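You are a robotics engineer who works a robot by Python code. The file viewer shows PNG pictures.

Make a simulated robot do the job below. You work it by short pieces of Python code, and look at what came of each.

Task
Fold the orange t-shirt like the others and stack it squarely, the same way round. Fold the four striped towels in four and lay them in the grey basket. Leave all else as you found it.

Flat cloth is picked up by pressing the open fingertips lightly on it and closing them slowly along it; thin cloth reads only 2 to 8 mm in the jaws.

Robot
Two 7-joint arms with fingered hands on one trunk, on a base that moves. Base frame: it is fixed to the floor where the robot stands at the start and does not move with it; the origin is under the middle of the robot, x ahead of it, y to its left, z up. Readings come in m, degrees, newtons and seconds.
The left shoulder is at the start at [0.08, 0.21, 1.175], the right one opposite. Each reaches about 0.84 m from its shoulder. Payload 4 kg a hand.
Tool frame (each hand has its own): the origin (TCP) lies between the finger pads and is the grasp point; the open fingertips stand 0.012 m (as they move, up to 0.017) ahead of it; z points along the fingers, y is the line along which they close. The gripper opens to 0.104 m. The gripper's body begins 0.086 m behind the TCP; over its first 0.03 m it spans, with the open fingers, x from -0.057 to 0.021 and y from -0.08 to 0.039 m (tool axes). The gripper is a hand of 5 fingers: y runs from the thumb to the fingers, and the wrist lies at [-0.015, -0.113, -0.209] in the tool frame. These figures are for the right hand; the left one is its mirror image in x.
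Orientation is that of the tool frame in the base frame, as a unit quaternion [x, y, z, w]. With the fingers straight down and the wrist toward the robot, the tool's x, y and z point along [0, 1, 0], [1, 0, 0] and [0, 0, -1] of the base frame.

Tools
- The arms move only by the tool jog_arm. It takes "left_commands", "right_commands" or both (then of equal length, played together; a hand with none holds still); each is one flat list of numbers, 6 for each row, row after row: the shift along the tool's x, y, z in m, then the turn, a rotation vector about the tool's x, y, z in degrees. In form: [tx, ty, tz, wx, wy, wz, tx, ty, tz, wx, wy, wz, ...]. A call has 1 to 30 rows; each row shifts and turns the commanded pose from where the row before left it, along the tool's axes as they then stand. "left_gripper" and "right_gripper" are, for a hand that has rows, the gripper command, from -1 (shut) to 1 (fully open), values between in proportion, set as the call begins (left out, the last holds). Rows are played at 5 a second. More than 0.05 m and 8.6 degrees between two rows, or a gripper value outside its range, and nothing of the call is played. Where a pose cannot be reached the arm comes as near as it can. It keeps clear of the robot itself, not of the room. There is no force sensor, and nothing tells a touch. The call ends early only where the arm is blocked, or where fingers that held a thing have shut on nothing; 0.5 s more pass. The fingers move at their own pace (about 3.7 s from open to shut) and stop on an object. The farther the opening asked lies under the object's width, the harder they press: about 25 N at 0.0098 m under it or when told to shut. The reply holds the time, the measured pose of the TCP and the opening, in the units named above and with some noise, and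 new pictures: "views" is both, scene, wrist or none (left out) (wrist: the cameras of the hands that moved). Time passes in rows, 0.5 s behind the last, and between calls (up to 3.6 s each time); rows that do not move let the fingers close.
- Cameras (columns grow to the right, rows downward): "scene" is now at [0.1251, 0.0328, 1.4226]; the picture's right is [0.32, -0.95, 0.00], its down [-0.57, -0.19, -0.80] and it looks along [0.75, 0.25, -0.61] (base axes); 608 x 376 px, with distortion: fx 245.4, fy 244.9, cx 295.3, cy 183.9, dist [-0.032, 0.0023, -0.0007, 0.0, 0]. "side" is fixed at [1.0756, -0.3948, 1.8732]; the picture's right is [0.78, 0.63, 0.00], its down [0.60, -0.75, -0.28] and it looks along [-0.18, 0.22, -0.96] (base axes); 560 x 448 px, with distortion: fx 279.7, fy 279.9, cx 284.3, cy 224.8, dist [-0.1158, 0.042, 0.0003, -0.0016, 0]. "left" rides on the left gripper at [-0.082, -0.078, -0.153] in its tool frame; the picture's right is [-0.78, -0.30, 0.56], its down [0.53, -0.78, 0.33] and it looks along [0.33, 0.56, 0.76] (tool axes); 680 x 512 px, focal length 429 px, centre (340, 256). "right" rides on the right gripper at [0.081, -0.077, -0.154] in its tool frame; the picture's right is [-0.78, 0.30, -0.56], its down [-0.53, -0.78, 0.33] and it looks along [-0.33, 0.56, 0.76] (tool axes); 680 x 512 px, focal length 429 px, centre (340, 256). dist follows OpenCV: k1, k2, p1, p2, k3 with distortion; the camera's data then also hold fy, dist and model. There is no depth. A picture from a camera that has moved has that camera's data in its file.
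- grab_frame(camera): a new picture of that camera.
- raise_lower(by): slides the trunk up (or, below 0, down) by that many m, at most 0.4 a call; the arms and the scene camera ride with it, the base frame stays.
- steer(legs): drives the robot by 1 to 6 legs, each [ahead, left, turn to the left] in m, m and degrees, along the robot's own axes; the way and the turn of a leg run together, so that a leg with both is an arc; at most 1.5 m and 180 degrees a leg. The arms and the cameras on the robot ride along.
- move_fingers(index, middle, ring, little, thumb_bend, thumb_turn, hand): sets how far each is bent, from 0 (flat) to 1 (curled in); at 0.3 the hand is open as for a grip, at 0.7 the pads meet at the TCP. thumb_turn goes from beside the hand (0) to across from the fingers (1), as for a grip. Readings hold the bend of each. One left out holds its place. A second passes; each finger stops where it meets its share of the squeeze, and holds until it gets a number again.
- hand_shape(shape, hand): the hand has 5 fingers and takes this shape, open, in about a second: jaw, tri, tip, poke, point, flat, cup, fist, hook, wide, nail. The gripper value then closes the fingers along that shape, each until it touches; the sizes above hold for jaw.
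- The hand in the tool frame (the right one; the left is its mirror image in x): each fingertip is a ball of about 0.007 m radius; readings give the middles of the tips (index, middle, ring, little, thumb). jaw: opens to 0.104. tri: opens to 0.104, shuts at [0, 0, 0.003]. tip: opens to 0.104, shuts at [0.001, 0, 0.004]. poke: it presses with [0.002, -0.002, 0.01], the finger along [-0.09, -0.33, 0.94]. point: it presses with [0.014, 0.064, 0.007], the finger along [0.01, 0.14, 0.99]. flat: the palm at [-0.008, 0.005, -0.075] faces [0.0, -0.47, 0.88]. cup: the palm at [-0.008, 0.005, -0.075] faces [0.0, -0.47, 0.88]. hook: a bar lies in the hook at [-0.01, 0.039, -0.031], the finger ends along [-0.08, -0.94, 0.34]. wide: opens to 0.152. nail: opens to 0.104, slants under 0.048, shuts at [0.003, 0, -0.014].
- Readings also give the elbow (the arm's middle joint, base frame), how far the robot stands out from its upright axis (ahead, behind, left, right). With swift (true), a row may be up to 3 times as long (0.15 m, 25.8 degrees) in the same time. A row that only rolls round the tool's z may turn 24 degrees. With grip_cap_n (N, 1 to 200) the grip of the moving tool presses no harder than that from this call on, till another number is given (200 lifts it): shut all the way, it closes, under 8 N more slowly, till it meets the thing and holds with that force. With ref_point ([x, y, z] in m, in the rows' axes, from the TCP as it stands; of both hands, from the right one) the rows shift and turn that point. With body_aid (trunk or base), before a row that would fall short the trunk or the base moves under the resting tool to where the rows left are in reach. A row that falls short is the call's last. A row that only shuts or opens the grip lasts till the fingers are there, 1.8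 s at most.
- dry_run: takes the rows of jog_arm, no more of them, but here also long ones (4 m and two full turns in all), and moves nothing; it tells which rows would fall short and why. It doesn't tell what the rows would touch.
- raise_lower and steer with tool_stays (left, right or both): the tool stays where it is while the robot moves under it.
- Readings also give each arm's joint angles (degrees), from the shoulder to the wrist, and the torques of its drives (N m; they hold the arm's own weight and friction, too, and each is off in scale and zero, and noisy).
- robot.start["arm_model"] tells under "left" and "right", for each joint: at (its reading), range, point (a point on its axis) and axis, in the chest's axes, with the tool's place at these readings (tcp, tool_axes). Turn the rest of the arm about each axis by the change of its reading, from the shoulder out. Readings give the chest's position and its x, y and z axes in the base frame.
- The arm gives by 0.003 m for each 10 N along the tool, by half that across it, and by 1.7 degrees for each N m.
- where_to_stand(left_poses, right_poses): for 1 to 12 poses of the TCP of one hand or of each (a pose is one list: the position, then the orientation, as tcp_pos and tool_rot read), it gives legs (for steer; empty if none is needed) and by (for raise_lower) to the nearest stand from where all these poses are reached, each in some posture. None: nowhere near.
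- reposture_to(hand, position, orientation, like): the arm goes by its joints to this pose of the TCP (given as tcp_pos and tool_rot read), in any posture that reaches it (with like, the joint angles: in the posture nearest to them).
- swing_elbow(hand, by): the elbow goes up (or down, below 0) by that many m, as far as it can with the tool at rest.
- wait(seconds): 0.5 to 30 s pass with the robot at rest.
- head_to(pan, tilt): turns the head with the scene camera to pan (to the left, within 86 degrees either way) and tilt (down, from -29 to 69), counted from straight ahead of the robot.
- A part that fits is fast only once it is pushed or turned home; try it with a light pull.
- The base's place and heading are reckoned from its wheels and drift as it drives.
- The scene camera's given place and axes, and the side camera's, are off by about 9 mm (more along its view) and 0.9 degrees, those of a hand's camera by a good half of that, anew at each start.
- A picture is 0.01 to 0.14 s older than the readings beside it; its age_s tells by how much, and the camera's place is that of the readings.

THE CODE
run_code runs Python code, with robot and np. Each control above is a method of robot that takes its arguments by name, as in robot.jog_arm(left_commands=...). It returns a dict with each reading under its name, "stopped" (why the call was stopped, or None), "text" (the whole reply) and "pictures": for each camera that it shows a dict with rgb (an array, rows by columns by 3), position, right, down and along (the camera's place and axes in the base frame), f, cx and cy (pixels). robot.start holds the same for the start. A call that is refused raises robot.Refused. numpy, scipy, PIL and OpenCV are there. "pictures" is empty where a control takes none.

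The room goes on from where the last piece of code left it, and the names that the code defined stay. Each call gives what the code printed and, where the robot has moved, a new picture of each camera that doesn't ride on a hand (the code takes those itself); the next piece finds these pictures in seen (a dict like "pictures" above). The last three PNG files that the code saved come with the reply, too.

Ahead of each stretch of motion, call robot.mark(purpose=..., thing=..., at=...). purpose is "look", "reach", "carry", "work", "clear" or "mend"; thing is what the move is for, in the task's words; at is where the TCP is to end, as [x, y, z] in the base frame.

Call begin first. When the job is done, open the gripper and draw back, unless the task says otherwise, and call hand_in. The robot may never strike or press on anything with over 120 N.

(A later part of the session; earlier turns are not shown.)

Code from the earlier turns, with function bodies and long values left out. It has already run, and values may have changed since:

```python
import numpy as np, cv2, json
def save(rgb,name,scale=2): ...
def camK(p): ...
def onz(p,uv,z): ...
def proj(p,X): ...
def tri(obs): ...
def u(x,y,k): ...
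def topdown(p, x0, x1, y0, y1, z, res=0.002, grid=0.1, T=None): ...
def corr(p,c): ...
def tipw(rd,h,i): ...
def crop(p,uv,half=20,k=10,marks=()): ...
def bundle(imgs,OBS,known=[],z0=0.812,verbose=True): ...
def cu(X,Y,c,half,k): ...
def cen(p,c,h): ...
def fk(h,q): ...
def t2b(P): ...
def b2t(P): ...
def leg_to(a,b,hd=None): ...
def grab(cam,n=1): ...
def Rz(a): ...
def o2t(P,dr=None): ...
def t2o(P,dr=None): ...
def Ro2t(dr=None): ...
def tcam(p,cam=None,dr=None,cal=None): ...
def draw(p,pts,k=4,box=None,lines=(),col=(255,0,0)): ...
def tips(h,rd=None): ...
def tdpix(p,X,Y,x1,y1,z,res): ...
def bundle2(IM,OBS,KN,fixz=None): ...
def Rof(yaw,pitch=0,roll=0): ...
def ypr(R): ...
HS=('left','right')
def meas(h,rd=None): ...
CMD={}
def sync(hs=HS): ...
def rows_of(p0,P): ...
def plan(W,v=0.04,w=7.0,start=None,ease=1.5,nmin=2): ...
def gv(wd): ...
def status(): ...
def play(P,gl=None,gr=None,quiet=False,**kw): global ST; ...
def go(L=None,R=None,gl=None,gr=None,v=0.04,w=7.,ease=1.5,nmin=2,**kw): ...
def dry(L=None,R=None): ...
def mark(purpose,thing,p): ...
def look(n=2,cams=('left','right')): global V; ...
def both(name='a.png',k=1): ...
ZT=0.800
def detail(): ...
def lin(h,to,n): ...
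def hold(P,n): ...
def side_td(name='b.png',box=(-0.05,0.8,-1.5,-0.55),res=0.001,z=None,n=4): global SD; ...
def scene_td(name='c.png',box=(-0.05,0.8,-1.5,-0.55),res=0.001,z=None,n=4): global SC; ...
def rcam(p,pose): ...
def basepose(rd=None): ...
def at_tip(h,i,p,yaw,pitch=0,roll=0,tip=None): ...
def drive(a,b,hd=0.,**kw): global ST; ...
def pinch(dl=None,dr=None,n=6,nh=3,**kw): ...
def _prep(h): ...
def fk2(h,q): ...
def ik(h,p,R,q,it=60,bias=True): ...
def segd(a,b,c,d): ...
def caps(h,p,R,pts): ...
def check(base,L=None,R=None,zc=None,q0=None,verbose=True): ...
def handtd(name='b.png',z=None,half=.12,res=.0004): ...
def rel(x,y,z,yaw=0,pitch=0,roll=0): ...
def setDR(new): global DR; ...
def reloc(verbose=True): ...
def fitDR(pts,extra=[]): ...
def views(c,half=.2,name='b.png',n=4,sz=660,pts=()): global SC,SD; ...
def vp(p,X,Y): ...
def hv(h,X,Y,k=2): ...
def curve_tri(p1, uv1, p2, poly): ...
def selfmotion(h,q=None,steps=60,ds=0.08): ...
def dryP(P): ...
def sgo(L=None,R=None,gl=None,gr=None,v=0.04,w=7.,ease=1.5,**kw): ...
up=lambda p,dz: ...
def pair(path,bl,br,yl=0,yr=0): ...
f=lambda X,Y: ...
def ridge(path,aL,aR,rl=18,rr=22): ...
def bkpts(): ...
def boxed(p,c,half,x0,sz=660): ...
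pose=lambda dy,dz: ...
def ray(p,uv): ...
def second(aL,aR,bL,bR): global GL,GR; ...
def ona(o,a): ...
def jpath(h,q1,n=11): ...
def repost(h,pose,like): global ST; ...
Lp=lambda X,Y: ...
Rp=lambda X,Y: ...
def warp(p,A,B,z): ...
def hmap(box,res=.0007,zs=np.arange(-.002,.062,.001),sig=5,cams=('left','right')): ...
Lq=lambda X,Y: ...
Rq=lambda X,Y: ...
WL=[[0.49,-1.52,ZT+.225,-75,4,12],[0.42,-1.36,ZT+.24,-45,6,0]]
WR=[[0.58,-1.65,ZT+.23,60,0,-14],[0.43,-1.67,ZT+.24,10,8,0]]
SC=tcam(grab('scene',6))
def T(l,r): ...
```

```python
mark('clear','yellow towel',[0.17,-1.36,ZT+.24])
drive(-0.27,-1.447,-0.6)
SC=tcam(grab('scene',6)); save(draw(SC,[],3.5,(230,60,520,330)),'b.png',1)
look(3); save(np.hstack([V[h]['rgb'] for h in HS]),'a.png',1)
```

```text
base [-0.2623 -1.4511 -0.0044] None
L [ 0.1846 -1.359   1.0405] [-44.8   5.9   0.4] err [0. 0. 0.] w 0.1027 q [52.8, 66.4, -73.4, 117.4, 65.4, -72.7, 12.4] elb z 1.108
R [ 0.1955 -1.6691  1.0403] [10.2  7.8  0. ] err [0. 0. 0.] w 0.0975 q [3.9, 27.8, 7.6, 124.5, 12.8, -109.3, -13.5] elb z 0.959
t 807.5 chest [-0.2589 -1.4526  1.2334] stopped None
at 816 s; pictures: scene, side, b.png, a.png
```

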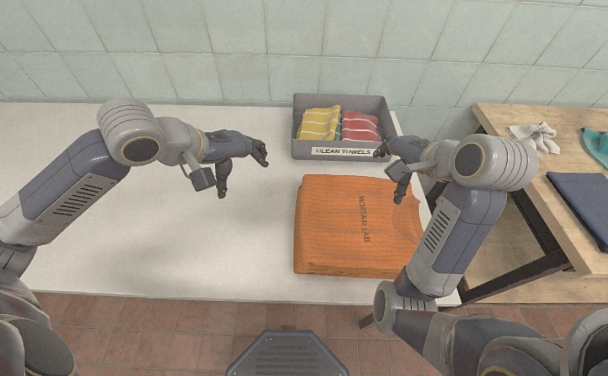

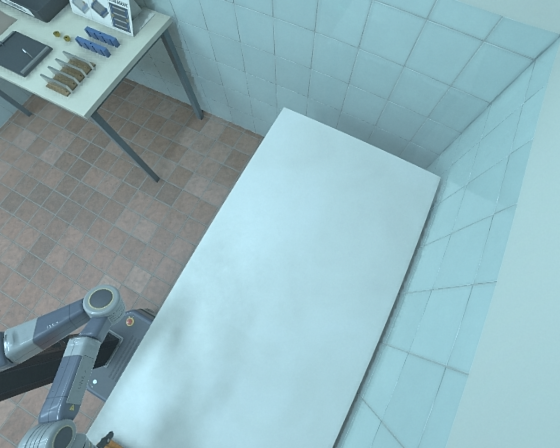

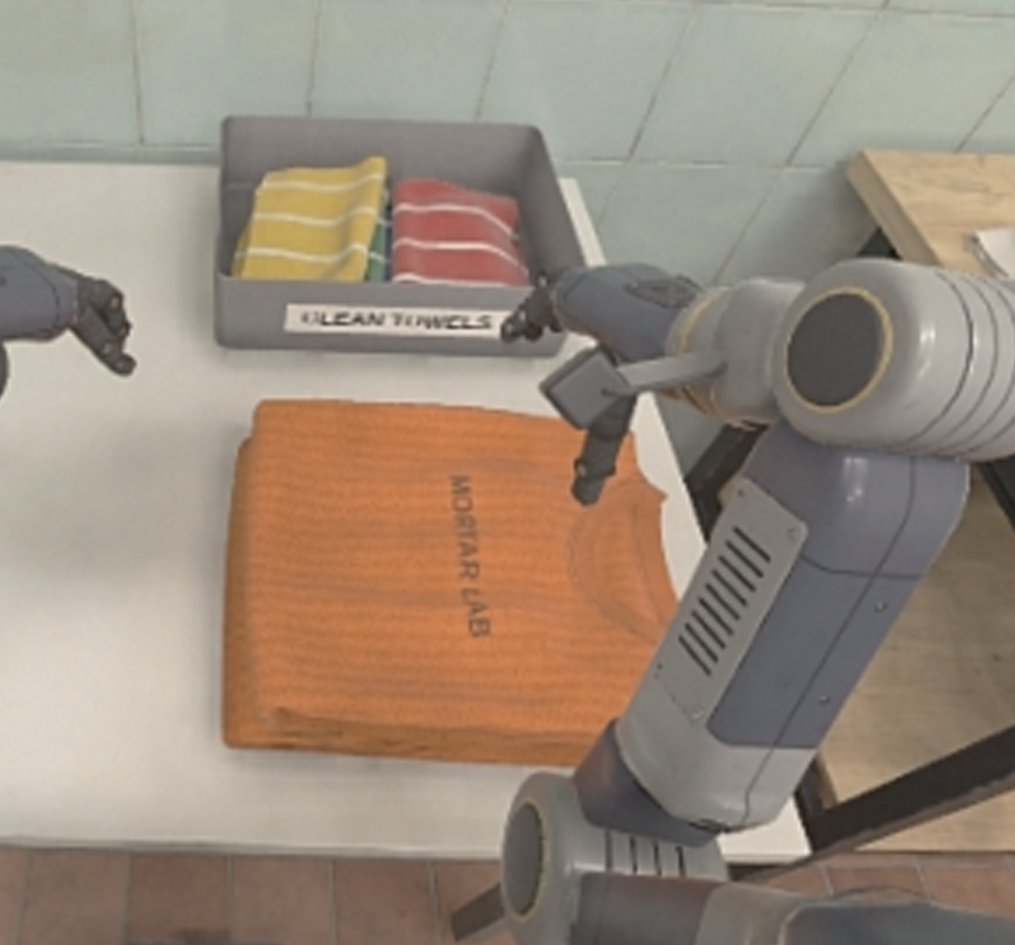

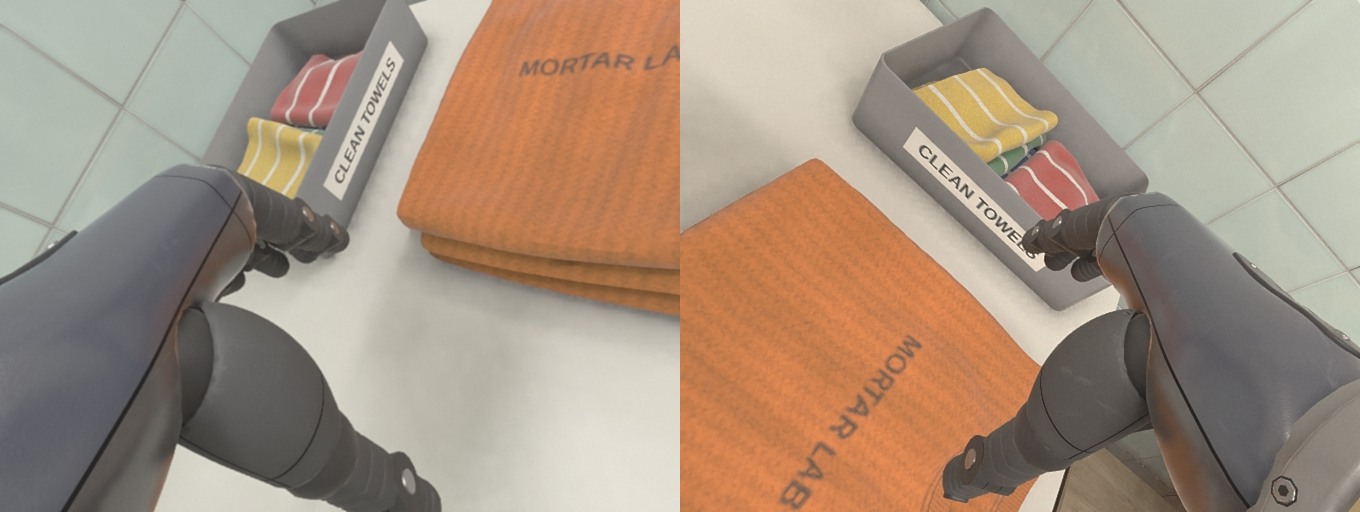

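Request:
hand_in()

```text
Handed in.
```

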